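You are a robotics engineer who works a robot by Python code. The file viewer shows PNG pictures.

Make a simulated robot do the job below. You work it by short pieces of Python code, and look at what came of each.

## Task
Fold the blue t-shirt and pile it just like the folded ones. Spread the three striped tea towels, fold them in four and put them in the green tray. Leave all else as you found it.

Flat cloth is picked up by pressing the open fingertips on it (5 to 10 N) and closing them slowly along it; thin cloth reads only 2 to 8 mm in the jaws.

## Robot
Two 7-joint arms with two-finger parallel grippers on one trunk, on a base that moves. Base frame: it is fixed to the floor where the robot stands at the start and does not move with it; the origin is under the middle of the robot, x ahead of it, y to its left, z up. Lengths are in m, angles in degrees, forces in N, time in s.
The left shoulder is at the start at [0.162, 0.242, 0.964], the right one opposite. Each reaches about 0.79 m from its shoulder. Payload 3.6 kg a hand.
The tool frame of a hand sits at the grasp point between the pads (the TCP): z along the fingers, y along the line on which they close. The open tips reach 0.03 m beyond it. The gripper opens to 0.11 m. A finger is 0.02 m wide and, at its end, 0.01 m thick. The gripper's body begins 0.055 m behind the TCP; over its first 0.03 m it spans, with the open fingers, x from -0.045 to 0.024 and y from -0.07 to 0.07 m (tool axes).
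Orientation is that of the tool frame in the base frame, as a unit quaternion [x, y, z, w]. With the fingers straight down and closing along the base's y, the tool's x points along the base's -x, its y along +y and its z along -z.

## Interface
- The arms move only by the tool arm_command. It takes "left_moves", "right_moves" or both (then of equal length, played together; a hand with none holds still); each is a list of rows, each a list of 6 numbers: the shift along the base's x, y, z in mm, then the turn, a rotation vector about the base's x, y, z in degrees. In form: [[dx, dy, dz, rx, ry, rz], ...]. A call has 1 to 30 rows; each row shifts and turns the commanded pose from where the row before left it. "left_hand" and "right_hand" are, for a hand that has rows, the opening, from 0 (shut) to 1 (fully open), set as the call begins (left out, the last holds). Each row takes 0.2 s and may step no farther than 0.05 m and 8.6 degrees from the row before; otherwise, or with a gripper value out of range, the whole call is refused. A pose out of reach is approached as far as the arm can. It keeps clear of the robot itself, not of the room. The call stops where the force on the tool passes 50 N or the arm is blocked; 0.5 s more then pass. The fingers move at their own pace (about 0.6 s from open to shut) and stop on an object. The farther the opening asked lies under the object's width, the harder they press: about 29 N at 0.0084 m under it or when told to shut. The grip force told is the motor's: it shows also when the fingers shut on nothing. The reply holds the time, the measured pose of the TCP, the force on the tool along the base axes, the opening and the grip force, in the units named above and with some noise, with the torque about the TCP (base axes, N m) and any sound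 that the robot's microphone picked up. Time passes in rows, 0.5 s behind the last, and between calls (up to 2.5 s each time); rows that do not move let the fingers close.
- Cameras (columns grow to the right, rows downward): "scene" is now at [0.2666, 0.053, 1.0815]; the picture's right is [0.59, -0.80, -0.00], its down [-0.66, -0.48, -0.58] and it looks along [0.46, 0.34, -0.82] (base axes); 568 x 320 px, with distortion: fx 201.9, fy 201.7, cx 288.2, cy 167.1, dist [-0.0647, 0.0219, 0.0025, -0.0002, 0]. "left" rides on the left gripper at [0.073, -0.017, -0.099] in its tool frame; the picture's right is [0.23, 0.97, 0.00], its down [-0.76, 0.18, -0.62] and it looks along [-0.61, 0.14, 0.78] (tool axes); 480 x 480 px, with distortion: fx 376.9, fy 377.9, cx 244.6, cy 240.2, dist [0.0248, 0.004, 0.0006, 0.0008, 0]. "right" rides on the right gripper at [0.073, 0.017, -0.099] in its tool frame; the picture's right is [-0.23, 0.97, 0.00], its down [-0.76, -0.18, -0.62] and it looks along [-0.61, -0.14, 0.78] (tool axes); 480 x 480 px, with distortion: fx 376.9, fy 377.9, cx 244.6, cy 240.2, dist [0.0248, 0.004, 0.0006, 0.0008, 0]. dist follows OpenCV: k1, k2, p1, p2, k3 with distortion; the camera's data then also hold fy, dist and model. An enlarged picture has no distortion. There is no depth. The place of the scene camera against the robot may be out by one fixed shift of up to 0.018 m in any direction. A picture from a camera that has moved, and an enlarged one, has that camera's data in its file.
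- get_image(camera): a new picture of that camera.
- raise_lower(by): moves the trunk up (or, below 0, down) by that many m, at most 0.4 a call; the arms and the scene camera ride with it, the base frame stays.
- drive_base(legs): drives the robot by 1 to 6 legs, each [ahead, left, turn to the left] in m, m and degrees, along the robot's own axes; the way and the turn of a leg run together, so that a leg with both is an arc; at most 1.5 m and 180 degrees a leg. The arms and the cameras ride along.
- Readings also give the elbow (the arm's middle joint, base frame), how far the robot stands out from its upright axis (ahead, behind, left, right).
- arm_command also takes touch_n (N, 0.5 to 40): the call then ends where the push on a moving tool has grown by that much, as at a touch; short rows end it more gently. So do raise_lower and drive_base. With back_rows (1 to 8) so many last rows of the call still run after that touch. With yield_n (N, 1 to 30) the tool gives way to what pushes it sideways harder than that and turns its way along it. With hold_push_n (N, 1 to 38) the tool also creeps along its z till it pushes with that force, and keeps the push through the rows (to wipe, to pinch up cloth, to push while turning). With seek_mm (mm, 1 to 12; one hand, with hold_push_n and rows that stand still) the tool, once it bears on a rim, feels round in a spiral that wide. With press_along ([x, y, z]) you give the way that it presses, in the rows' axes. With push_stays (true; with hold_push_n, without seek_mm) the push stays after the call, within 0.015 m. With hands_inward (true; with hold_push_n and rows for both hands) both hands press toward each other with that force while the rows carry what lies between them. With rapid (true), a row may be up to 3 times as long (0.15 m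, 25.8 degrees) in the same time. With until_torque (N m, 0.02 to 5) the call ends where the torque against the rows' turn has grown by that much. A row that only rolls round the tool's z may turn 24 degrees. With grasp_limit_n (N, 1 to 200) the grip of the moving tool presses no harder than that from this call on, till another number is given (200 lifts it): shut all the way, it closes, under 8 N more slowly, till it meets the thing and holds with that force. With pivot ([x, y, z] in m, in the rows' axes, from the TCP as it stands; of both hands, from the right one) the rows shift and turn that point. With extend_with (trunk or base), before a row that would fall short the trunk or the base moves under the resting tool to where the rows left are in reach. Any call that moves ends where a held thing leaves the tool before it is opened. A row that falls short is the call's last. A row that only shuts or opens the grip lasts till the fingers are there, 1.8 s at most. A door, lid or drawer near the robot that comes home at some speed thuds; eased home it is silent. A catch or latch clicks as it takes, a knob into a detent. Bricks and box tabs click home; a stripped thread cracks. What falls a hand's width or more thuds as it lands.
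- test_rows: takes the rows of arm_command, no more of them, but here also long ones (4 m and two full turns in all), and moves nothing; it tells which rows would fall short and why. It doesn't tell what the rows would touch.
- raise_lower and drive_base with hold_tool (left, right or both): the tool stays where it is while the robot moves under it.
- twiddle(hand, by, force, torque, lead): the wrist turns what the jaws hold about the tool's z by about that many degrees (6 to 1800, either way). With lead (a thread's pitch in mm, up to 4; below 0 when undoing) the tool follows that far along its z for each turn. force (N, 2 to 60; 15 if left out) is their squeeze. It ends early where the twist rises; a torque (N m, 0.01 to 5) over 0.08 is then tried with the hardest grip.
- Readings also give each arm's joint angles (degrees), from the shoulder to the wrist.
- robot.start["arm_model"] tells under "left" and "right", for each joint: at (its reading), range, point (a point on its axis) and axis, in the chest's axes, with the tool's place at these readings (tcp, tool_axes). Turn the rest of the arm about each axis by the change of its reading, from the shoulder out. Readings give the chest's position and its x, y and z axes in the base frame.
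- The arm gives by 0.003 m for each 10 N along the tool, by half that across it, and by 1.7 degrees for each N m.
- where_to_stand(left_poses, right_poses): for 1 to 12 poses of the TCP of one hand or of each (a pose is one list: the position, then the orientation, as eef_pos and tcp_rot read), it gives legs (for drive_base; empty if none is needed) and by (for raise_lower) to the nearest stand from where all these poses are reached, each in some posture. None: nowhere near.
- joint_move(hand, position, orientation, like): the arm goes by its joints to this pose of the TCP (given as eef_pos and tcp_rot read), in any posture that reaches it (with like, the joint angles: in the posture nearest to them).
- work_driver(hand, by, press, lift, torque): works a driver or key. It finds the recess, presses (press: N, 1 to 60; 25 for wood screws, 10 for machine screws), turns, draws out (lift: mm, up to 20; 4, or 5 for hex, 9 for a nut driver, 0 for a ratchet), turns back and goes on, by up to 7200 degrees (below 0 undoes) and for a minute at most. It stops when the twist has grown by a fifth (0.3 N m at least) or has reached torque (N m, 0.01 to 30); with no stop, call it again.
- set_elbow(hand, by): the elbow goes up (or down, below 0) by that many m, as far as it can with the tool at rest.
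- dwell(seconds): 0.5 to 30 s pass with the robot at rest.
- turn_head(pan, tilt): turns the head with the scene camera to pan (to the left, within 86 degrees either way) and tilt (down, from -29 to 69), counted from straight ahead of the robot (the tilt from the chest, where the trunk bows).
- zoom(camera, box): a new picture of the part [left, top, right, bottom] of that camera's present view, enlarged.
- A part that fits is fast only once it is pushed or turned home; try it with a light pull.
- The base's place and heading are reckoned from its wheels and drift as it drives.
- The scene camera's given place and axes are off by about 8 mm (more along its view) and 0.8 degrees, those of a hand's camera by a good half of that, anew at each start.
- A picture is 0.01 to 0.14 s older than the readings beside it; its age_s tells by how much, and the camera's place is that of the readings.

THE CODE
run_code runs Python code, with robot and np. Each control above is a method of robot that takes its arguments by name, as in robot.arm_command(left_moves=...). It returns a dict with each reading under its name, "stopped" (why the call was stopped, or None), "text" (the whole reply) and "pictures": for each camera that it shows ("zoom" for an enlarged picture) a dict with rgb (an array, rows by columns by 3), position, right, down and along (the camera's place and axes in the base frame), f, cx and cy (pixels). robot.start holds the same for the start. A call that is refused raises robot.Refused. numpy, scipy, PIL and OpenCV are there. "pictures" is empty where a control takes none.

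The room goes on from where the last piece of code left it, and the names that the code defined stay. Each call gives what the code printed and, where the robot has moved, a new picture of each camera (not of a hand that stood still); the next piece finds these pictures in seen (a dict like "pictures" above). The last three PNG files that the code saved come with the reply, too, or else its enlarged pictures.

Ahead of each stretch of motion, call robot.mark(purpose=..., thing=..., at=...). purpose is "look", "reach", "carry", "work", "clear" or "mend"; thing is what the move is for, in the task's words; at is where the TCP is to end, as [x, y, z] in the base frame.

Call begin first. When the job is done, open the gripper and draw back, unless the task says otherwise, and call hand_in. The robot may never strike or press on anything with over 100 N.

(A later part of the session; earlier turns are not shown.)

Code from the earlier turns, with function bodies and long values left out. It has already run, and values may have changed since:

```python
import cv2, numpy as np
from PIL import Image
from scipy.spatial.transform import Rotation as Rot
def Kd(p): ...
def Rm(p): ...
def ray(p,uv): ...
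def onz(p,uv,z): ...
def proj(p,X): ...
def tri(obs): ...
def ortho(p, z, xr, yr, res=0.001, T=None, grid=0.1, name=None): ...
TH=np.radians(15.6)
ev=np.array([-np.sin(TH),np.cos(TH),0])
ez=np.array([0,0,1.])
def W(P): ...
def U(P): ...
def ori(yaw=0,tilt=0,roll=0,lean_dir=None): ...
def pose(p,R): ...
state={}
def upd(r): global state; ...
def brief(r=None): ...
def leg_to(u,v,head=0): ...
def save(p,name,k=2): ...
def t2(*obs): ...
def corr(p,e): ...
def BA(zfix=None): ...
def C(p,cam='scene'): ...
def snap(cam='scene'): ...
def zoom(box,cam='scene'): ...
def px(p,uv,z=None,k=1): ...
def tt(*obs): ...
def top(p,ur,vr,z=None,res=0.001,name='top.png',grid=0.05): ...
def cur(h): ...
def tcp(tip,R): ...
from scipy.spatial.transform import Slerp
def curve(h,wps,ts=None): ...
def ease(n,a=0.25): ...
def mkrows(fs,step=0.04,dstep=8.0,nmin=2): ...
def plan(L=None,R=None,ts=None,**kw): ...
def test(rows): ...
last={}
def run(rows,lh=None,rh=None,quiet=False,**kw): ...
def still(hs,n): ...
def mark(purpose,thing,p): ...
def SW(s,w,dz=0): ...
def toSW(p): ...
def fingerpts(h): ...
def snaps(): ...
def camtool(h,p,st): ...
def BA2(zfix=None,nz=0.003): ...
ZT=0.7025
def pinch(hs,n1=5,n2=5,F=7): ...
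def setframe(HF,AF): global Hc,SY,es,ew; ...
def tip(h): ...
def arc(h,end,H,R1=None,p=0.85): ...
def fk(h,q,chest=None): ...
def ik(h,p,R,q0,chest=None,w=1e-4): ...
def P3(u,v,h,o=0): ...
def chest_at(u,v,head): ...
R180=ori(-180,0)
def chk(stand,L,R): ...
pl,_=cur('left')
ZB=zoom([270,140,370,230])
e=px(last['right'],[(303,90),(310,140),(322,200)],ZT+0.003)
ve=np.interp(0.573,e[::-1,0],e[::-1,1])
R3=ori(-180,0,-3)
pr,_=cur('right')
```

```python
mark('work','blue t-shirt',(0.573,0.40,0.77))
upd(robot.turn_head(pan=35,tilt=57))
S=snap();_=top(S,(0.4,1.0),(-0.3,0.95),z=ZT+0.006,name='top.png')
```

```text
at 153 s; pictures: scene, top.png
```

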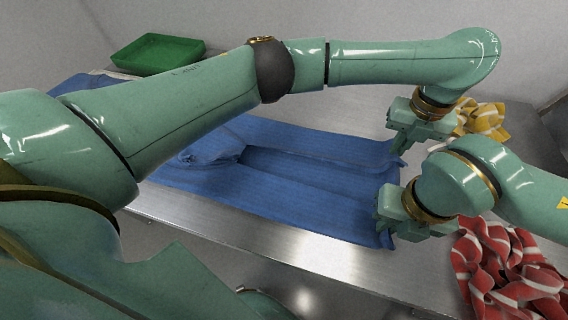

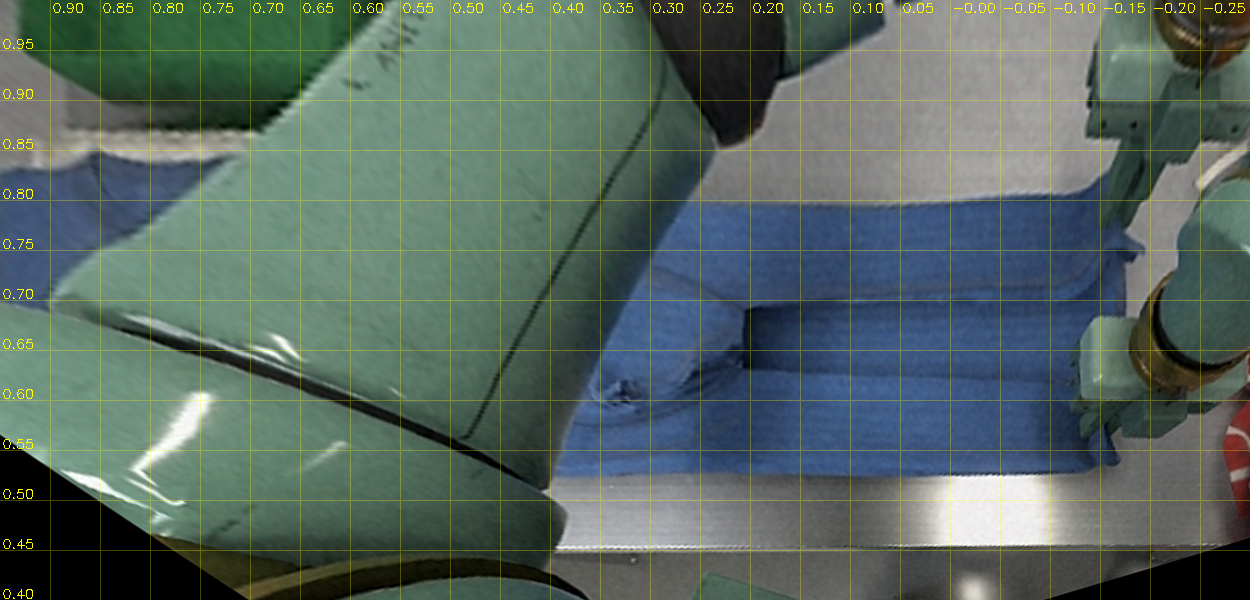

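```python
rows=plan(L=[(P3(0.755,-0.125,0.095,0.003),R180),(P3(0.755,-0.055,0.155,0.003),R180)],R=[(P3(0.573,-0.118,0.09),R180),(P3(0.572,-0.06,0.155),R180)],step=0.03);t=test(rows)
if 'short' not in t:
    run(rows,quiet=True)
    b=U([*state['robot x, y, heading'][:2],0])
    r=upd(robot.drive_base(legs=[leg_to(b[0],b[1]+0.365,-18)]));brief()
    S=snap();_=top(S,(0.4,1.0),(0.0,0.95),z=ZT+0.006,name='top.png')
```

```text
8 rows: every row is in reach
["left joints allow a turn about the tool's z of: [140.0, -270.0]", "right joints allow a turn about the tool's z of: [150.0, -220.0]"]
t 157.7 stopped=None
 l tcp [0.7527 0.3023 0.8904] tip [0.7526 0.3023 0.8604] z [-0. -0. -1.] y [-0.01 -1.    0.  ] F [-0.3 -0.3  0. ] gap 0.0060 gf 26.8
    q [113.0, 25.0, -78.7, 88.4, 137.9, -128.2, -52.6] elbow [0.685 0.577 1.018]
 r tcp [0.5694 0.2975 0.8836] tip [0.5693 0.2974 0.8536] z [-0. -0. -1.] y [-0.01 -1.    0.  ] F [ 0.1  0.1 -0.5] gap 0.0075 gf 23.6
    q [116.3, 4.4, -81.5, 107.2, -122.3, 119.8, 45.1] elbow [0.519 0.016 1.036]
 base uv [0.1604 0.3801] head -18.0 trunk [-0.12, 0.643] chest [0.28  0.343 1.007]
at 158 s; pictures: scene, right, left, top.png
```

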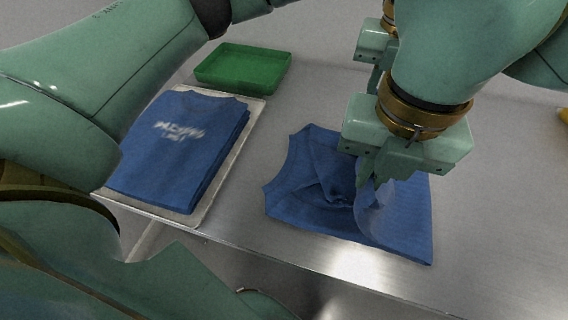

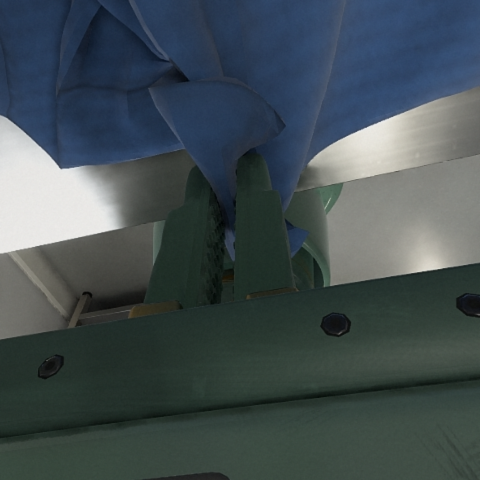

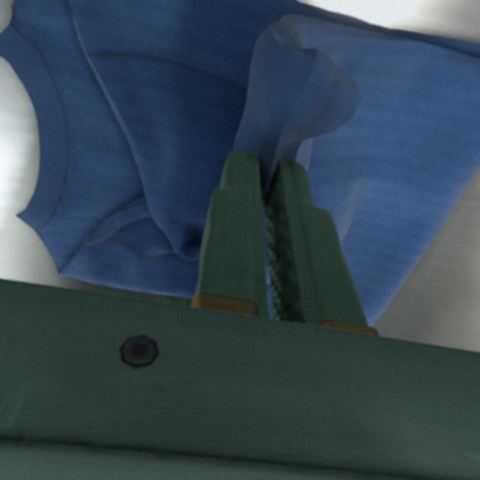

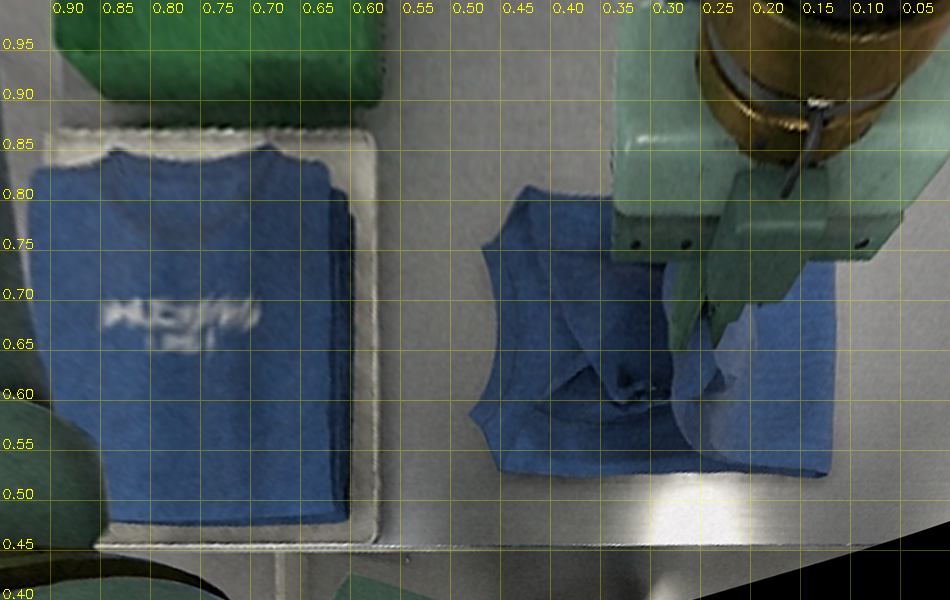

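```python
rows=plan(L=[(P3(0.756,0.35,0.095,0.003),R180),(P3(0.758,0.378,0.028,0.003),R180)],R=[(P3(0.573,0.343,0.095),R180),(P3(0.575,0.37,0.032),R180)],step=0.025);t=test(rows)
if 'short' not in t: run(rows)
snaps();S=last['scene'];_=top(S,(0.4,1.0),(0.0,0.95),z=ZT+0.008,name='top.png')
ZB=zoom([240,100,450,280]);save(ZB,'zb.png')
```

```text
8 rows: every row is in reach
["left joints allow a turn about the tool's z of: [130.0, -270.0]", "right joints allow a turn about the tool's z of: [140.0, -230.0]"]
t 160.2 stopped=None
 l tcp [0.758  0.3777 0.7631] tip [0.7579 0.3777 0.7331] z [-0.  0. -1.] y [ 0. -1. -0.] F [-0.2 -0.2  0.6] gap 0.0060 gf 26.9
    q [93.4, 38.2, -75.2, 99.5, 117.4, -118.4, -62.8] elbow [0.666 0.651 0.93 ]
 r tcp [0.5749 0.37   0.7648] tip [0.5748 0.37   0.7348] z [-0. -0. -1.] y [-0. -1.  0.] F [ 0.2 -0.2  0. ] gap 0.0075 gf 23.6
    q [103.7, -8.3, -92.6, 96.9, -131.8, 108.6, 52.7] elbow [0.532 0.084 0.963]
 base uv [0.1604 0.3796] head -18.0 trunk [-0.12, 0.643] chest [0.28  0.343 1.007]
at 160 s; pictures: scene, right, left, top.png, zb.png
```

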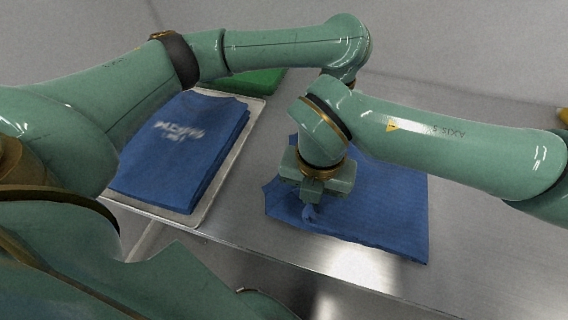

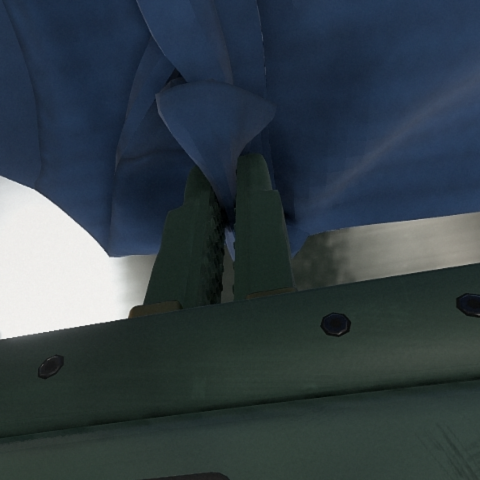

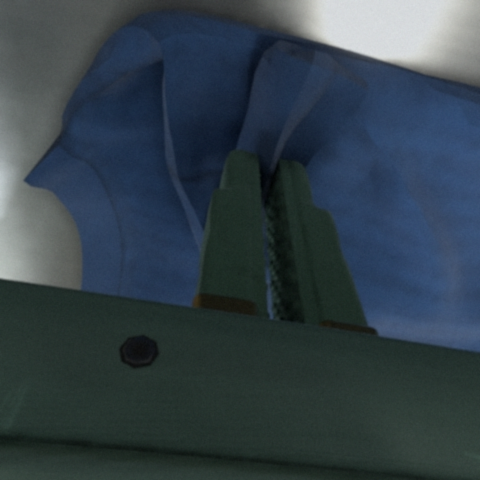

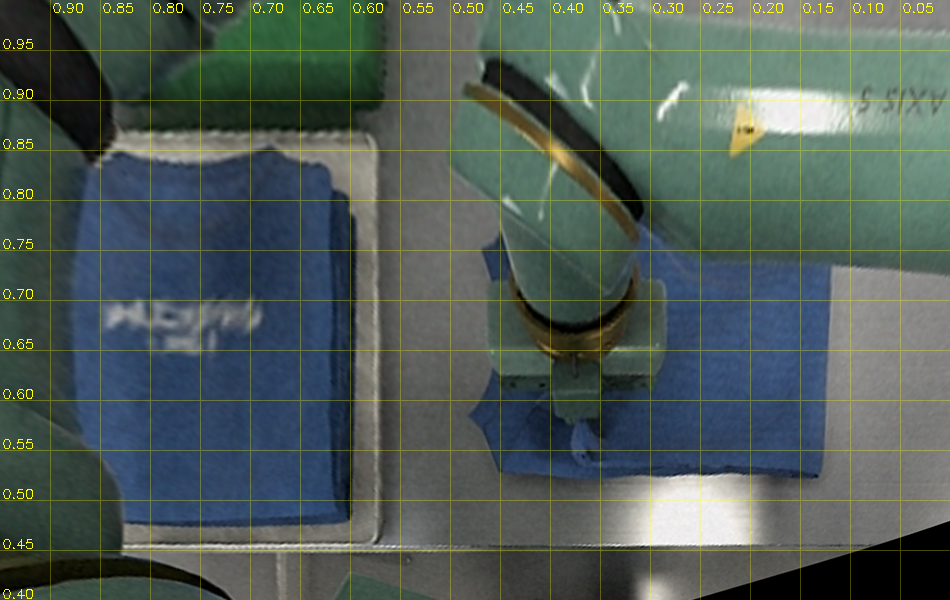

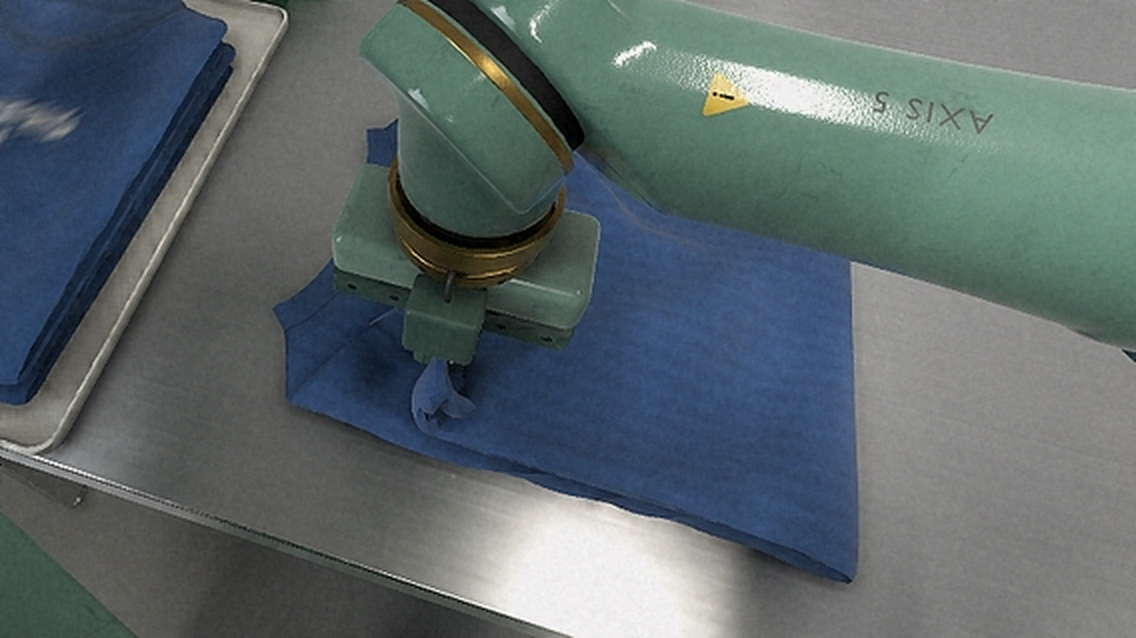

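```python
mark('clear','blue t-shirt',P3(0.57,0.45,0.07))
run(still(['left','right'],1),lh=0.32,rh=0.32,quiet=True)
rows=plan(L=[(P3(0.758,0.39,0.022,0.003),R180),(P3(0.758,0.435,0.022,0.003),R180),(P3(0.76,0.45,0.06,0.003),R180)],
          R=[(P3(0.575,0.382,0.025),R180),(P3(0.575,0.43,0.023),R180),(P3(0.57,0.445,0.06),R180)],step=0.015);t=test(rows)
if 'short' not in t: run(rows)
snaps();ZB=zoom([240,100,450,280]);save(ZB,'zb.png')
```

```text
["left joints allow a turn about the tool's z of: [130.0, -270.0]", "right joints allow a turn about the tool's z of: [140.0, -230.0]"]
10 rows: every row is in reach
["left joints allow a turn about the tool's z of: [130.0, -270.0]", "right joints allow a turn about the tool's z of: [140.0, -230.0]"]
t 163.2 stopped=None
 l tcp [0.7606 0.4499 0.7961] tip [0.7606 0.4499 0.7661] z [ 0.  0. -1.] y [ 0. -1.  0.] F [-0.  -0.1  0.1] gap 0.0348 gf 0.0
    q [95.8, 50.6, -73.1, 106.7, 123.9, -120.9, -66.2] elbow [0.644 0.713 0.952]
 r tcp [0.5697 0.4451 0.7928] tip [0.5696 0.445  0.7628] z [-0. -0. -1.] y [ 0. -1.  0.] F [ 0.4  0.3 -0.4] gap 0.0356 gf 0.1
    q [106.0, -22.1, -89.7, 84.1, -130.8, 111.9, 51.4] elbow [0.53  0.159 0.978]
 base uv [0.1604 0.3796] head -18.0 trunk [-0.12, 0.643] chest [0.28  0.343 1.006]
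at 163 s; pictures: scene, right, left, zb.png
```

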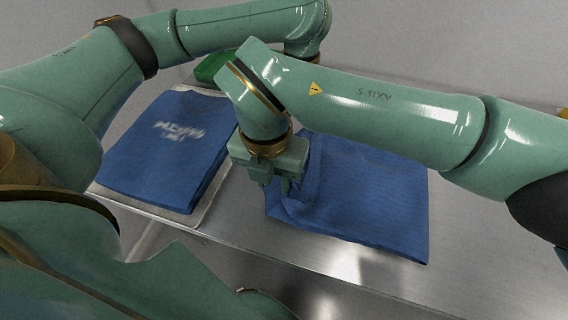

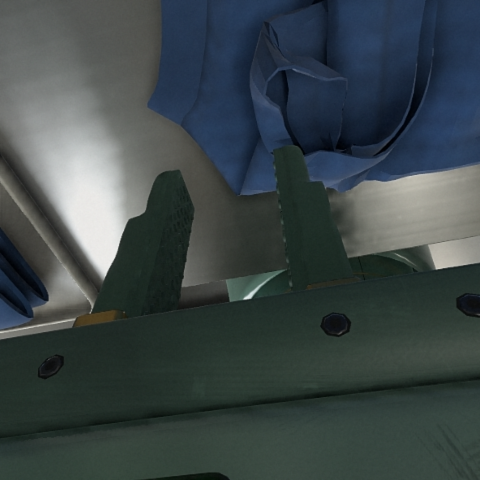

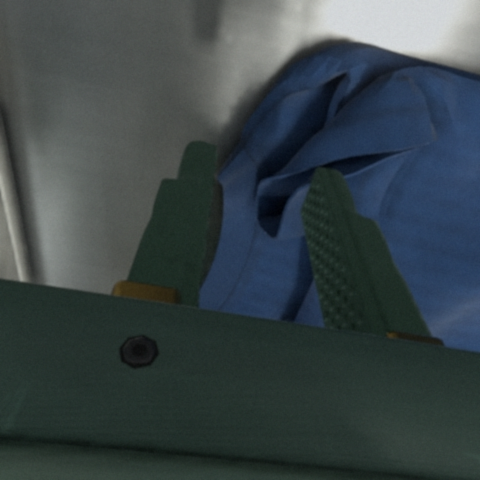

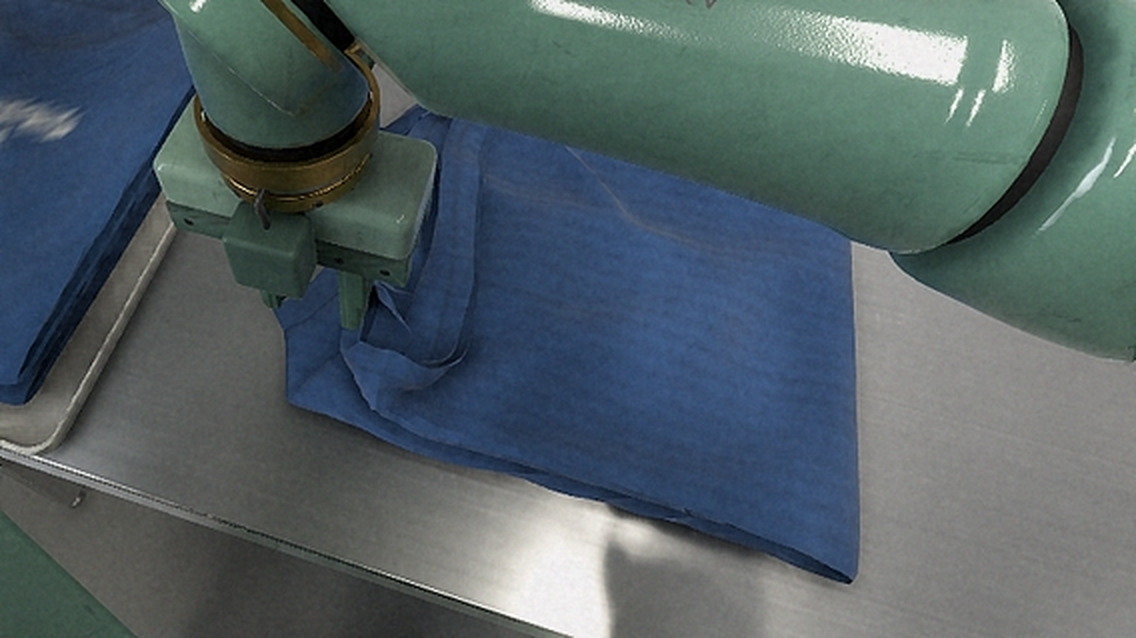

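```python
mark('reach','blue t-shirt',(0.56,0.135,0.785))
rows=plan(L=[((0.763,0.40,0.812),R180),((0.765,0.315,0.80),R180)],R=[((0.565,0.40,0.812),R180),((0.56,0.32,0.80),R180)]);t=test(rows)
run(rows,quiet=True)
snaps();Lm,Rm_=last['left'],last['right']
b=U([*state['robot x, y, heading'][:2],0])
r=upd(robot.drive_base(legs=[leg_to(b[0],b[1]-0.18,-18)]));brief()
snaps();S=last['scene'];_=top(S,(0.4,1.0),(0.0,0.95),z=ZT+0.012,name='top.png')
```

```text
5 rows: every row is in reach
["left joints allow a turn about the tool's z of: [130.0, -270.0]", "right joints allow a turn about the tool's z of: [140.0, -230.0]"]
t 167.3 stopped=None
 l tcp [0.7637 0.1343 0.799 ] tip [0.7638 0.1341 0.769 ] z [ 0. -0. -1.] y [-0.01 -1.    0.  ] F [-0.1 -0.4  0.2] gap 0.0348 gf 0.1
    q [100.3, 27.5, -77.1, 90.2, 122.1, -121.0, -59.8] elbow [0.682 0.411 0.954]
 r tcp [0.5598 0.1408 0.8001] tip [0.56   0.1409 0.7701] z [ 0.01  0.01 -1.  ] y [-0.01 -1.   -0.01] F [ 0.3  0.2 -0.2] gap 0.0356 gf 0.0
    q [107.3, 1.1, -89.0, 108.5, -129.8, 112.0, 52.8] elbow [ 0.523 -0.147  0.982]
 base uv [0.1572 0.208 ] head -18.4 trunk [-0.12, 0.643] chest [0.279 0.164 1.006]
at 167 s; pictures: scene, right, left, top.png
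```

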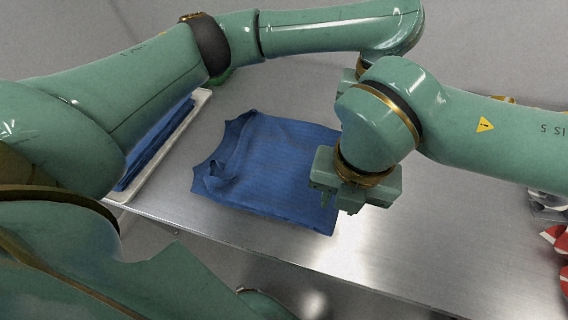

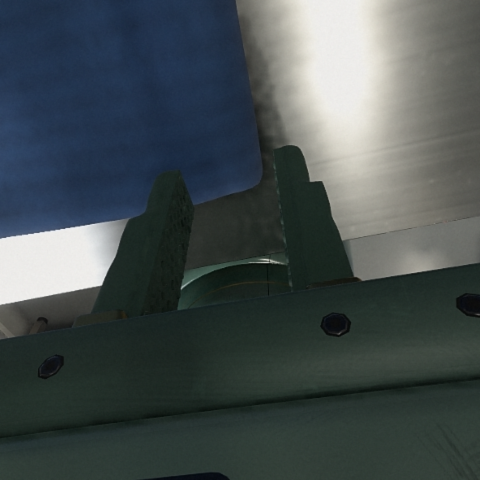

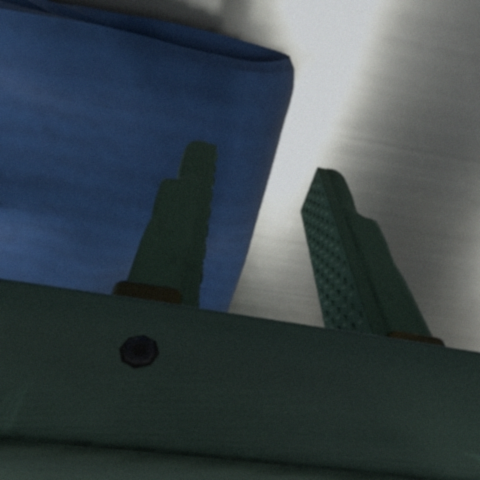

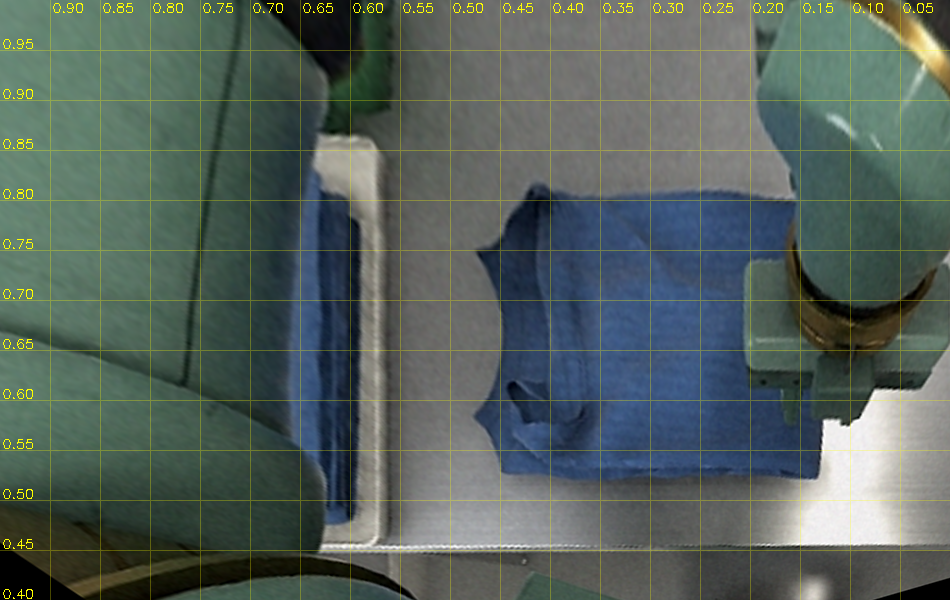

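```python
eR=px(last['right'],[(250,95),(262,165),(236,5)],ZT+0.007);eL=px(last['left'],[(275,150),(294,68),(232,300)],ZT+0.007);print(eR,eL)
vR=np.interp(0.56,np.sort(eR[:,0]),eR[np.argsort(eR[:,0]),1]);vL=np.interp(0.765,np.sort(eL[:,0]),eL[np.argsort(eL[:,0]),1]);print(vR,vL)
R6=ori(-180,0,-6)
gR=np.array([0.558,vR+0.014,ZT+0.003]);gL=np.array([0.765,vL+0.014,ZT+0.005])
rows=plan(L=[(tcp(gL+0.03*ez,R6),R6),(tcp(gL+0.005*ez,R6),R6)],R=[(tcp(gR+0.03*ez,R6),R6),(tcp(gR+0.005*ez,R6),R6)],step=0.02);t=test(rows)
if 'short' not in t:
    mark('reach','blue t-shirt',gR+0.03*ez);run(rows,lh=0.04/0.11,rh=0.04/0.11,quiet=True)
    snaps();Image.fromarray(np.hstack([last['left']['rgb'],last['right']['rgb']])).save('pre.png')
    mark('work','blue t-shirt',gR+0.03*ez)
    _=pinch(['left','right'],5,5,F=8)
```

```text
[[0.5715 0.1303 0.7095]
 [0.5328 0.1323 0.7095]
 [0.6096 0.1279 0.7095]] [[0.7503 0.1215 0.7095]
 [0.7897 0.1233 0.7095]
 [0.6379 0.1219 0.7095]]
0.13093379632098123 0.12217700519729
4 rows: every row is in reach
["left joints allow a turn about the tool's z of: [130.0, -260.0]", "right joints allow a turn about the tool's z of: [140.0, -240.0]"]
["left joints allow a turn about the tool's z of: [130.0, -260.0]", "right joints allow a turn about the tool's z of: [140.0, -240.0]"]
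push [([0.2, -0.9, 6.1], 0.7373), ([-0.2, -0.7, 7.5], 0.7361)]
["left joints allow a turn about the tool's z of: [130.0, -260.0]", "right joints allow a turn about the tool's z of: [140.0, -240.0]"]
t 171.9 stopped=None
 l tcp [0.7646 0.1342 0.7398] tip [0.7647 0.1376 0.71  ] z [ 0.    0.11 -0.99] y [ 0.   -0.99 -0.11] F [-1.2  1.   8.3] gap 0.0060 gf 27.2
    q [95.8, 23.2, -81.1, 84.2, 116.1, -120.7, -60.7] elbow [0.677 0.389 0.928]
 r tcp [0.5578 0.1433 0.7374] tip [0.5578 0.1465 0.7076] z [ 0.    0.11 -0.99] y [ 0.   -0.99 -0.11] F [ 1.6 -0.2  8.1] gap 0.0070 gf 24.6
    q [97.6, 4.7, -92.4, 109.2, -134.9, 102.3, 54.2] elbow [ 0.51  -0.163  0.928]
 base uv [0.1572 0.2084] head -18.4 trunk [-0.12, 0.643] chest [0.278 0.165 1.007]
at 172 s; pictures: scene, right, left, pre.png
```

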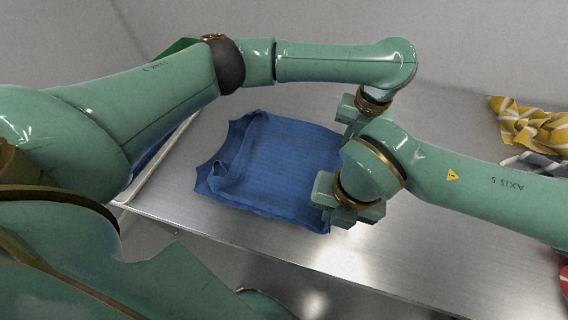

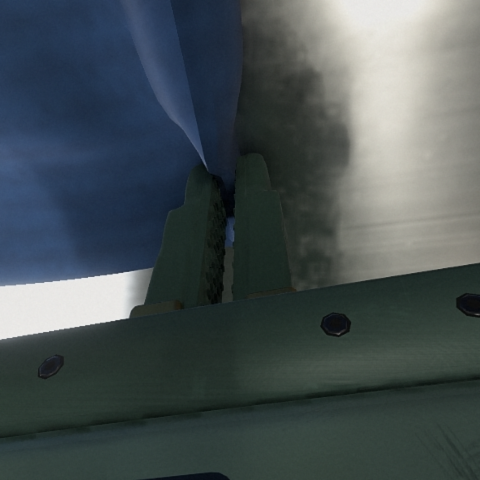

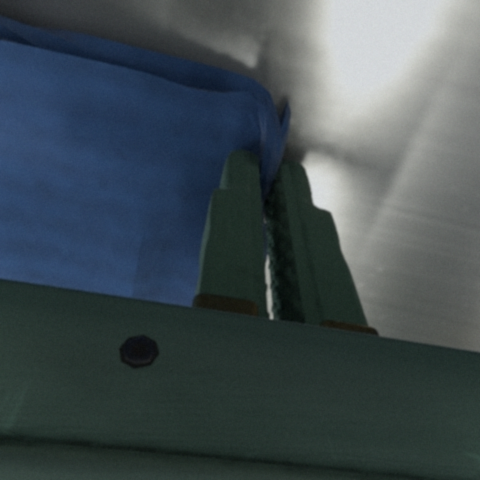

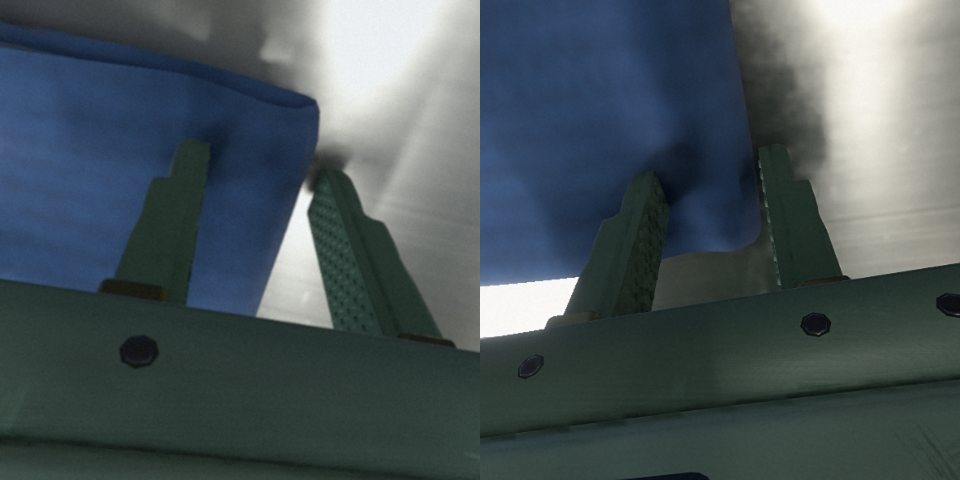

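```python
mark('carry','blue t-shirt',(0.558,0.22,1.135))
r=upd(robot.raise_lower(by=0.17));brief()
pl,_=cur('left');pr,_=cur('right')
rows=plan(L=[((0.765,0.175,1.03),R6),((0.765,0.195,1.135),R6)],R=[((0.558,0.18,1.03),R6),((0.558,0.20,1.135),R6)],step=0.03);t=test(rows)
if 'short' not in t: run(rows)
```

```text
t 174.6 stopped=None
 l tcp [0.7653 0.1347 0.9053] tip [0.7655 0.1378 0.8755] z [ 0.01  0.1  -0.99] y [-0.   -0.99 -0.1 ] F [-0.5  0.2 -0.3] gap 0.0057 gf 27.2
    q [83.1, 13.3, -74.9, 59.8, 108.4, -119.4, -77.2] elbow [0.606 0.358 1.096]
 r tcp [0.5584 0.1425 0.9031] tip [0.5584 0.1457 0.8733] z [ 0.    0.11 -0.99] y [-0.   -0.99 -0.11] F [ 0.7  0.  -0.6] gap 0.0068 gf 23.2
    q [93.3, 4.6, -98.7, 96.1, -121.8, 90.2, 47.2] elbow [ 0.451 -0.143  1.138]
 base uv [0.1572 0.2084] head -18.4 trunk [-0.29, 0.473] chest [0.213 0.187 1.177]
10 rows: every row is in reach
["left joints allow a turn about the tool's z of: [120.0, -260.0]", "right joints allow a turn about the tool's z of: [140.0, -210.0]"]
t 177.7 stopped=None
 l tcp [0.764  0.1938 1.1365] tip [0.7637 0.197  1.1067] z [-0.01  0.11 -0.99] y [ 0.   -0.99 -0.11] F [-0.6 -0.  -0.3] gap 0.0057 gf 26.4
    q [112.3, 22.4, -83.8, 65.0, 151.0, -144.0, -61.1] elbow [0.611 0.407 1.247]
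 r tcp [0.5566 0.1995 1.1361] tip [0.5564 0.2026 1.1063] z [-0.01  0.1  -0.99] y [ 0.   -0.99 -0.1 ] F [ 0.8  0.2 -1. ] gap 0.0068 gf 23.2
    q [119.1, -5.3, -83.5, 83.4, -104.3, 110.8, 36.5] elbow [ 0.446 -0.084  1.283]
 base uv [0.1572 0.2084] head -18.4 trunk [-0.29, 0.473] chest [0.212 0.187 1.177]
at 178 s; pictures: scene, right, left
```

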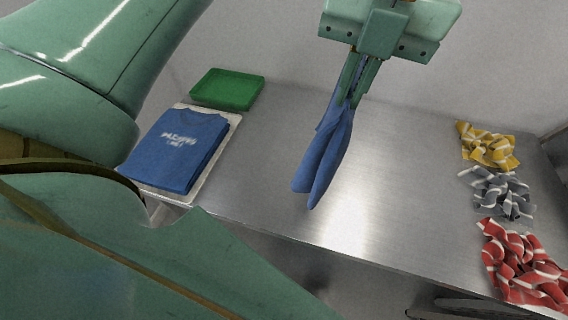

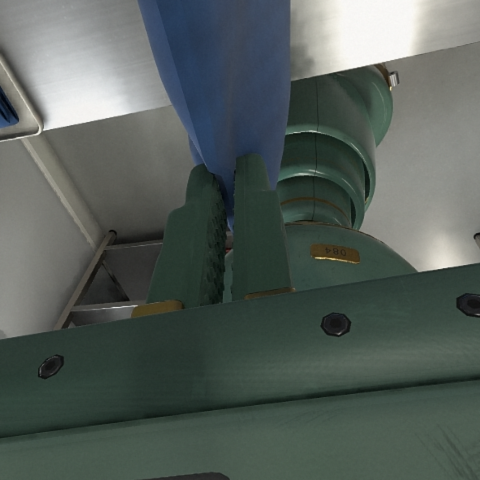

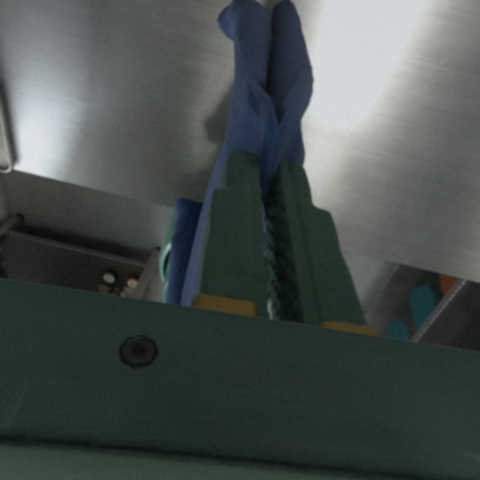

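```python
snaps()
print('leg',px(last['right'],[(112,233),(95,248),(45,170),(20,135)],0.0))
print('leg L',px(last['left'],[(18,217),(155,250)],0.0))
ZB=zoom([250,60,420,230]);save(ZB,'zb.png')
ZR=zoom([0,100,240,340],'right');save(ZR,'zr.png',1.5)
ZL=zoom([0,140,240,300],'left');save(ZL,'zl.png',1.5)
```

```text
leg [[-0.2564  1.1081  0.    ]
 [-0.3298  1.2319  0.    ]
 [ 0.0854  1.2358  0.    ]
 [ 0.2353  1.2465  0.    ]]
leg L [[-0.2643  1.0586  0.    ]
 [-0.2647  0.4783  0.    ]]
at 179 s; pictures: zb.png, zr.png, zl.png
```

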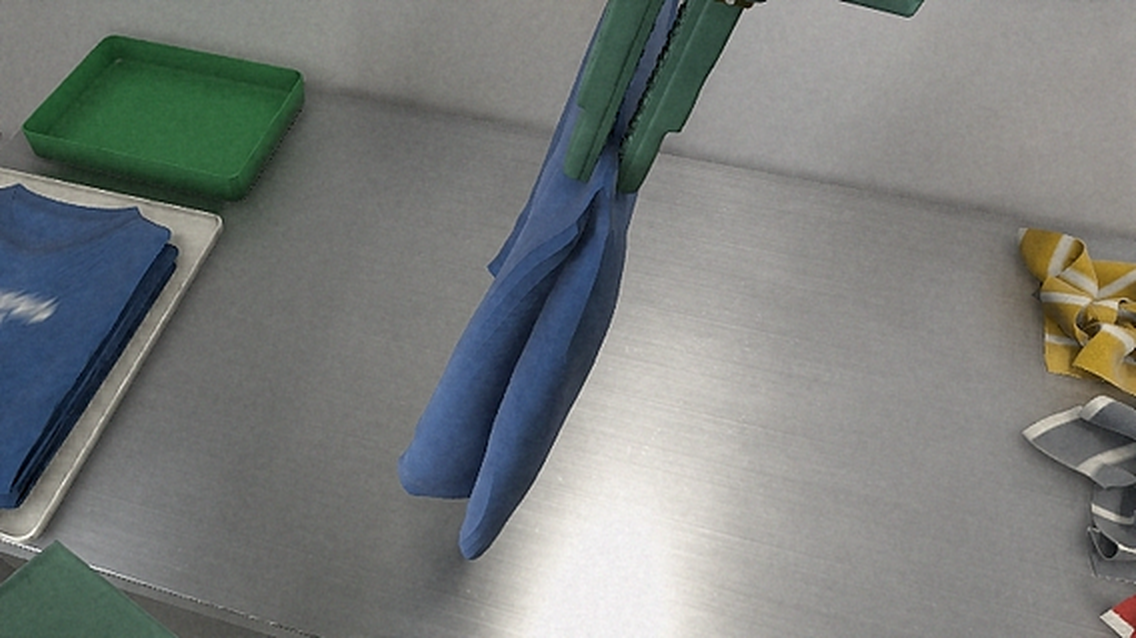

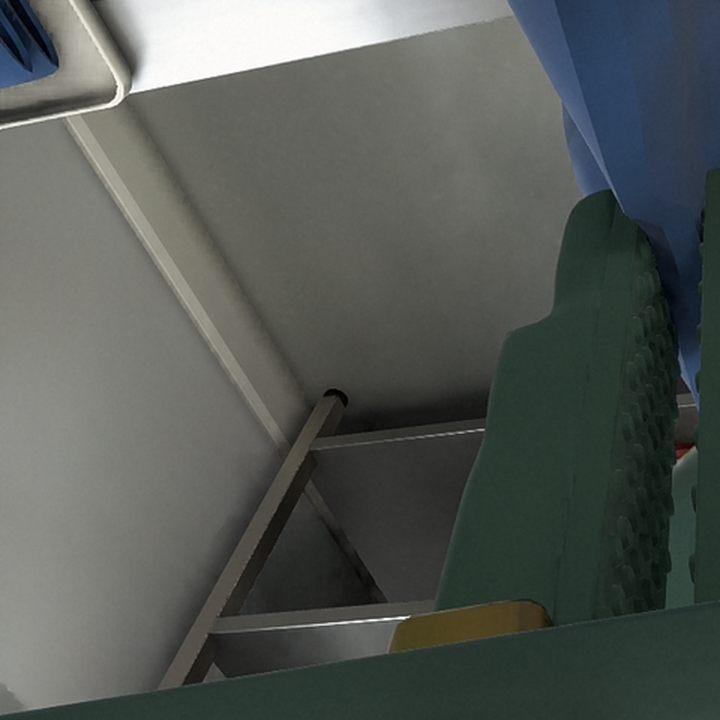

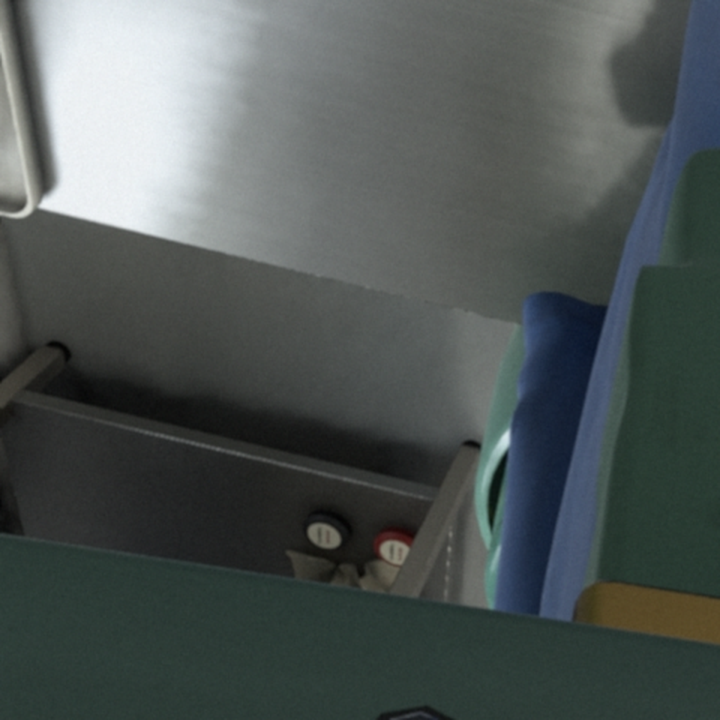

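```python
def oriu(yaw,lean):
    """yaw, then lean of the fingers toward +u (about v)"""
    return Rot.from_rotvec(-ev*np.radians(lean))*ori(yaw,0)
print(U(oriu(-90,30).apply([0,0,1])))
def lay(v,l0=10,l1=30): return [(tcp((0.79,v,1.08),oriu(-90,l0)),oriu(-90,l0)),(tcp((0.63,v,0.90),oriu(-90,20)),oriu(-90,20)),(tcp((0.49,v,0.755),oriu(-90,l1)),oriu(-90,l1))]
q=robot.where_to_stand(left_poses=[pose(p,R) for p,R in lay(0.843)],right_poses=[pose(p,R) for p,R in lay(0.637)]);print(q['text'])
for st in((0.16,0.58,-10),(0.16,0.62,0),(0.16,0.56,10)):
    chk(st,[((0.7,0.75,1.13),ori(-130))]+lay(0.843),[((0.6,0.6,1.13),ori(-130))]+lay(0.637))
```

```text
[ 0.5   -0.    -0.866]
legs: [[-0.075, 0.45, 0.0], [0.0, 0.0, 15.0]]
by: 0.1
(0.16, 0.58, -10) l [0.7  0.75 1.13] [ 118.   48.  -90.   95.  150. -129.  -25.] err 0.0000 elbow [0.53 0.97 1.25]
(0.16, 0.58, -10) l [0.78 0.84 1.11] [ 115.   54.  -91.   82.  130. -116.  -13.] err 0.0000 elbow [0.52 1.   1.23]
(0.16, 0.58, -10) l [0.62 0.84 0.93] [  96.   80. -102.  134.   85.  -85.    4.] err 0.0000 elbow [0.41 1.09 1.16]
(0.16, 0.58, -10) l [0.48 0.84 0.78] [  61.   77. -122.  142.   14.  -81.   43.] err 0.0000 elbow [0.39 1.08 1.1 ]
(0.16, 0.58, -10) r [0.6  0.6  1.13] [ 123.   -6.  -92.   75. -103.  112.  -16.] err 0.0000 elbow [0.48 0.34 1.3 ]
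(0.16, 0.58, -10) r [0.78 0.64 1.11] [ 113.  -23.  -90.   30. -119.  104.  -79.] err 0.0475 elbow [0.48 0.43 1.24]
(0.16, 0.58, -10) r [0.62 0.64 0.93] [  94.  -10.  -97.   85. -145.   99.  -32.] err 0.0000 elbow [0.5  0.35 1.14]
(0.16, 0.58, -10) r [0.48 0.64 0.78] [  86.  -22. -128.  101. -164.   94.   12.] err 0.0000 elbow [0.49 0.41 1.1 ]
(0.16, 0.62, 0) l [0.7  0.75 1.13] [ 115.   26.  -88.   80.  148. -126.  -29.] err 0.0000 elbow [0.52 0.97 1.26]
(0.16, 0.62, 0) l [0.78 0.84 1.11] [ 113.   31.  -91.   69.  130. -113.  -16.] err 0.0000 elbow [0.51 1.   1.24]
(0.16, 0.62, 0) l [0.62 0.84 0.93] [ 91.  56. -95. 126.  88. -92.  11.] err 0.0000 elbow [0.43 1.1  1.15]
(0.16, 0.62, 0) l [0.48 0.84 0.78] [  60.   59. -111.  138.   30.  -92.   37.] err 0.0000 elbow [0.37 1.11 1.05]
(0.16, 0.62, 0) r [0.6  0.6  1.13] [ 123.   15.  -92.   95. -103.  112.   -7.] err 0.0000 elbow [0.52 0.32 1.3 ]
(0.16, 0.62, 0) r [0.78 0.64 1.11] [ 117.  -10. -104.   35. -107.  106.  -80.] err 0.0000 elbow [0.53 0.46 1.26]
(0.16, 0.62, 0) r [0.62 0.64 0.93] [  98.    9. -101.  104. -144.   98.  -21.] err 0.0000 elbow [0.55 0.35 1.16]
(0.16, 0.62, 0) r [0.48 0.64 0.78] [  94.  -14. -135.  114. -164.   93.   30.] err 0.0000 elbow [0.53 0.47 1.13]
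(0.16, 0.56, 10) l [0.7  0.75 1.13] [ 113.   17.  -85.   69.  146. -129.  -40.] err 0.0000 elbow [0.48 0.92 1.25]
(0.16, 0.56, 10) l [0.78 0.84 1.11] [ 111.   17.  -89.   49.  128. -112.  -32.] err 0.0000 elbow [0.48 0.92 1.24]
(0.16, 0.56, 10) l [0.62 0.84 0.93] [ 89.  50. -91. 116.  89. -89.  -5.] err 0.0000 elbow [0.37 1.07 1.14]
(0.16, 0.56, 10) l [0.48 0.84 0.78] [  59.   62. -103.  132.   32.  -76.   15.] err 0.0000 elbow [0.28 1.09 1.06]
(0.16, 0.56, 10) r [0.6  0.6  1.13] [ 123.   18.  -92.   97. -104.  113.    2.] err 0.0000 elbow [0.57 0.31 1.3 ]
(0.16, 0.56, 10) r [0.78 0.64 1.11] [ 118.   -1. -104.   46. -108.  106.  -68.] err 0.0000 elbow [0.57 0.42 1.27]
(0.16, 0.56, 10) r [0.62 0.64 0.93] [ 100.   11. -104.  104. -142.   98.  -13.] err 0.0000 elbow [0.59 0.36 1.17]
(0.16, 0.56, 10) r [0.48 0.64 0.78] [  89.  -12. -130.  110. -164.  101.   27.] err 0.0000 elbow [0.55 0.47 1.11]
at 179 s; pictures: scene
```

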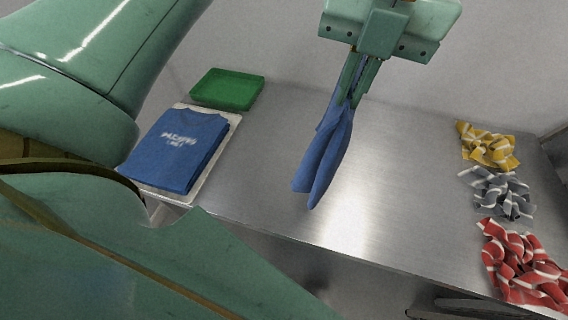

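```python
print('wall',px(ZR,[(128,105),(220,260),(305,405)],0.0,1.5))
def base_uvh():
    b=state['robot x, y, heading'];return np.r_[U([b[0],b[1],0])[:2],b[2]-np.degrees(TH)]
def pre(stand,p,R):
    """pose now that rides to pose (p,R) when the base goes to stand"""
    b=base_uvh();d=Rot.from_euler('z',b[2]-stand[2],degrees=True)
    return d.apply(np.array(p,float)-np.array([stand[0],stand[1],0]))+np.array([b[0],b[1],0]),d*R
ST=(0.175,0.60,3)
Rl=oriu(-90,6)
(pL,RLn),(pR,RRn)=pre(ST,tcp((0.76,0.843,1.108),Rl),Rl),pre(ST,tcp((0.76,0.636,1.108),Rl),Rl)
def pair(pL,RL_,pR,RR_,lift=0):
    a,Ra_=cur('left');b,Rb_=cur('right');c0=(a+b)/2;c1=(pL+pR)/2;d0=a-b;d1=pL-pR
    t0=np.arctan2(d0[1],d0[0]);t1=np.arctan2(d1[1],d1[0]);t1=t0+(t1-t0+np.pi)%(2*np.pi)-np.pi
    sa=Slerp([0,1],Rot.concatenate([Ra_,RL_]));sb=Slerp([0,1],Rot.concatenate([Rb_,RR_]))
    def half(t):
        n=(1-t)*np.hypot(*d0[:2])+t*np.hypot(*d1[:2]);th=t0+(t1-t0)*t
        return np.array([n*np.cos(th),n*np.sin(th),(1-t)*d0[2]+t*d1[2]])/2
    c=lambda t:c0+(c1-c0)*t+lift*np.sin(np.pi*t)*ez
    return (lambda t:(c(t)+half(t),sa(float(np.clip(t,0,1))))),(lambda t:(c(t)-half(t),sb(float(np.clip(t,0,1)))))
fL,fR=pair(pL,RLn,pR,RRn);print(pL,pR)
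rows=plan(L=fL,R=fR,step=0.025,dstep=6);t=test(rows)
```

```text
wall [[ 0.2223  1.1578  0.    ]
 [-0.0044  1.1571  0.    ]
 [-0.2615  1.1581  0.    ]]
[0.7876 0.2223 1.1378] [0.7121 0.0296 1.1378]
15 rows: every row is in reach
at 179 s; pictures: scene
```

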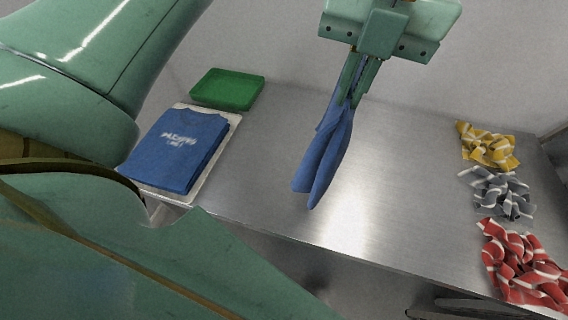

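```python
def chest_h(u,v,head,h):
    fw=np.interp(h,[-0.085,0,0.035,0.12,0.205,0.3,0.45],[0.19,0.144,0.127,0.089,0.059,0.030,0.0]);pit=np.arcsin(fw/0.362)
    R1_=Rot.from_euler('z',np.degrees(TH)+head,degrees=True)
    return W([u,v,0])+R1_.apply([fw,0,0.972+h]),(R1_*Rot.from_euler('y',pit)).as_matrix()
def chk(stand,L,R,q0=None):
    ch=chest_h(*stand)
    for h,ps in(('left',L),('right',R)):
        q=state[h+'_joint angles'] if q0 is None else q0[h]
        for p,Rr_ in ps:
            q,e=ik(h,np.array(p,float),Rr_,q,ch);print(stand,h[0],np.round(p,2),q.round(0),'err %.4f'%e,'elbow',fk(h,q,ch)[2][3].round(2))
for st in((0.18,0.55,8,0.205),(0.18,0.55,8,0.28),(0.18,0.56,0,0.26)):
    chk(st,[((0.7,0.75,1.13),ori(-130))]+lay(0.843,6,22),[((0.6,0.6,1.13),ori(-130))]+lay(0.637,6,22))
```

```text
(0.18, 0.55, 8, 0.205) l [0.7  0.75 1.13] [ 114.   24.  -86.   79.  148. -128.  -36.] err 0.0000 elbow [0.49 0.94 1.25]
(0.18, 0.55, 8, 0.205) l [0.79 0.84 1.11] [ 112.   23.  -90.   55.  134. -117.  -26.] err 0.0000 elbow [0.5  0.93 1.24]
(0.18, 0.55, 8, 0.205) l [0.62 0.84 0.93] [ 89.  57. -91. 122.  88. -89.  -3.] err 0.0000 elbow [0.38 1.07 1.14]
(0.18, 0.55, 8, 0.205) l [0.48 0.84 0.78] [  62.   66. -103.  135.   42.  -76.   12.] err 0.0000 elbow [0.3  1.09 1.08]
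(0.18, 0.55, 8, 0.205) r [0.6  0.6  1.13] [ 123.   14.  -91.   97. -104.  113.    4.] err 0.0000 elbow [0.58 0.31 1.3 ]
(0.18, 0.55, 8, 0.205) r [0.79 0.64 1.11] [ 118.   -7. -104.   39. -107.  111.  -73.] err 0.0000 elbow [0.57 0.43 1.26]
(0.18, 0.55, 8, 0.205) r [0.62 0.64 0.93] [  99.    7. -102.  104. -144.  102.  -13.] err 0.0000 elbow [0.6  0.36 1.17]
(0.18, 0.55, 8, 0.205) r [0.48 0.64 0.78] [  83.   -7. -121.  108. -164.  102.   15.] err 0.0000 elbow [0.57 0.43 1.07]
(0.18, 0.55, 8, 0.28) l [0.7  0.75 1.13] [ 100.   23.  -84.   77.  134. -122.  -42.] err 0.0000 elbow [0.48 0.93 1.28]
(0.18, 0.55, 8, 0.28) l [0.79 0.84 1.11] [  99.   20.  -86.   49.  123. -110.  -34.] err 0.0000 elbow [0.49 0.92 1.27]
(0.18, 0.55, 8, 0.28) l [0.62 0.84 0.93] [ 73.  52. -88. 112.  76. -81.  -9.] err 0.0000 elbow [0.36 1.05 1.17]
(0.18, 0.55, 8, 0.28) l [0.48 0.84 0.78] [ 47.  58. -96. 118.  35. -67.   6.] err 0.0000 elbow [0.29 1.06 1.11]
(0.18, 0.55, 8, 0.28) r [0.6  0.6  1.13] [ 112.   14.  -96.   97. -107.  104.    7.] err 0.0000 elbow [0.57 0.31 1.33]
(0.18, 0.55, 8, 0.28) r [0.79 0.64 1.11] [ 105.  -10. -105.   31. -108.  103.  -74.] err 0.0000 elbow [0.55 0.44 1.29]
(0.18, 0.55, 8, 0.28) r [0.62 0.64 0.93] [  86.    5. -106.   94. -149.   94.  -13.] err 0.0000 elbow [0.57 0.36 1.19]
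(0.18, 0.55, 8, 0.28) r [0.48 0.64 0.78] [  72.   -8. -128.   94. -164.   89.   16.] err 0.0000 elbow [0.53 0.42 1.11]
(0.18, 0.56, 0, 0.26) l [0.7  0.75 1.13] [ 105.   36.  -86.   89.  139. -123.  -34.] err 0.0000 elbow [0.51 0.96 1.27]
(0.18, 0.56, 0, 0.26) l [0.79 0.84 1.11] [ 103.   37.  -88.   67.  126. -113.  -22.] err 0.0000 elbow [0.51 0.96 1.26]
(0.18, 0.56, 0, 0.26) l [0.62 0.84 0.93] [ 78.  65. -93. 123.  77. -81.  -1.] err 0.0000 elbow [0.39 1.07 1.18]
(0.18, 0.56, 0, 0.26) l [0.48 0.84 0.78] [  50.   67. -103.  127.   29.  -70.   19.] err 0.0000 elbow [0.34 1.08 1.12]
(0.18, 0.56, 0, 0.26) r [0.6  0.6  1.13] [ 115.    6.  -95.   90. -106.  106.    0.] err 0.0000 elbow [0.54 0.32 1.32]
(0.18, 0.56, 0, 0.26) r [0.79 0.64 1.11] [ 104.  -23.  -90.   17. -124.  109.  -86.] err 0.0139 elbow [0.51 0.47 1.27]
(0.18, 0.56, 0, 0.26) r [0.62 0.64 0.93] [  80.   -0.  -95.   91. -159.  104.  -29.] err 0.0000 elbow [0.54 0.35 1.14]
(0.18, 0.56, 0, 0.26) r [0.48 0.64 0.78] [  74.  -12. -126.   95. -164.   91.   10.] err 0.0000 elbow [0.51 0.41 1.1 ]
at 179 s; pictures: none, as the robot has not moved
```

```python
ST=(0.18,0.55,8)
(pL,RLn),(pR,RRn)=pre(ST,tcp((0.76,0.843,1.108),Rl),Rl),pre(ST,tcp((0.76,0.636,1.108),Rl),Rl)
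fL,fR=pair(pL,RLn,pR,RRn)
rows=plan(L=fL,R=fR,step=0.025,dstep=6);t=test(rows)
if 'short' not in t:
    mark('carry','blue t-shirt',(0.76,0.636,1.138))
    run(rows,quiet=True)
    r=upd(robot.drive_base(legs=[leg_to(*ST)]));brief();print(state['stands out'])
    upd(robot.turn_head(pan=14,tilt=57))
    snaps();ZB=zoom([150,40,420,280]);save(ZB,'zb.png')
```

```text
14 rows: every row is in reach
["left joints allow a turn about the tool's z of: [180.0, -210.0]", "right joints allow a turn about the tool's z of: [250.0, -100.0]"]
t 184.8 stopped=None
 l tcp [0.7557 0.8424 1.1377] tip [0.7586 0.8425 1.1078] z [ 0.1  0.  -1. ] y [ 1.  -0.   0.1] F [ 0.2 -0.7 -0.1] gap 0.0052 gf 25.6
    q [115.5, 28.2, -89.9, 64.8, 138.9, -121.7, -19.1] elbow [0.479 0.956 1.256]
 r tcp [0.7551 0.6345 1.1379] tip [0.7584 0.6347 1.1081] z [ 0.11  0.01 -0.99] y [ 0.99 -0.    0.11] F [ 0.3  0.6 -1.1] gap 0.0060 gf 25.8
    q [122.9, -2.3, -103.7, 51.5, -103.3, 110.3, -65.8] elbow [0.568 0.399 1.294]
 base uv [0.1817 0.5463] head 8.3 trunk [-0.29, 0.473] chest [0.237 0.554 1.177]
[0.66, 0.29, 0.43, 0.3]
at 186 s; pictures: scene, right, left, zb.png
```

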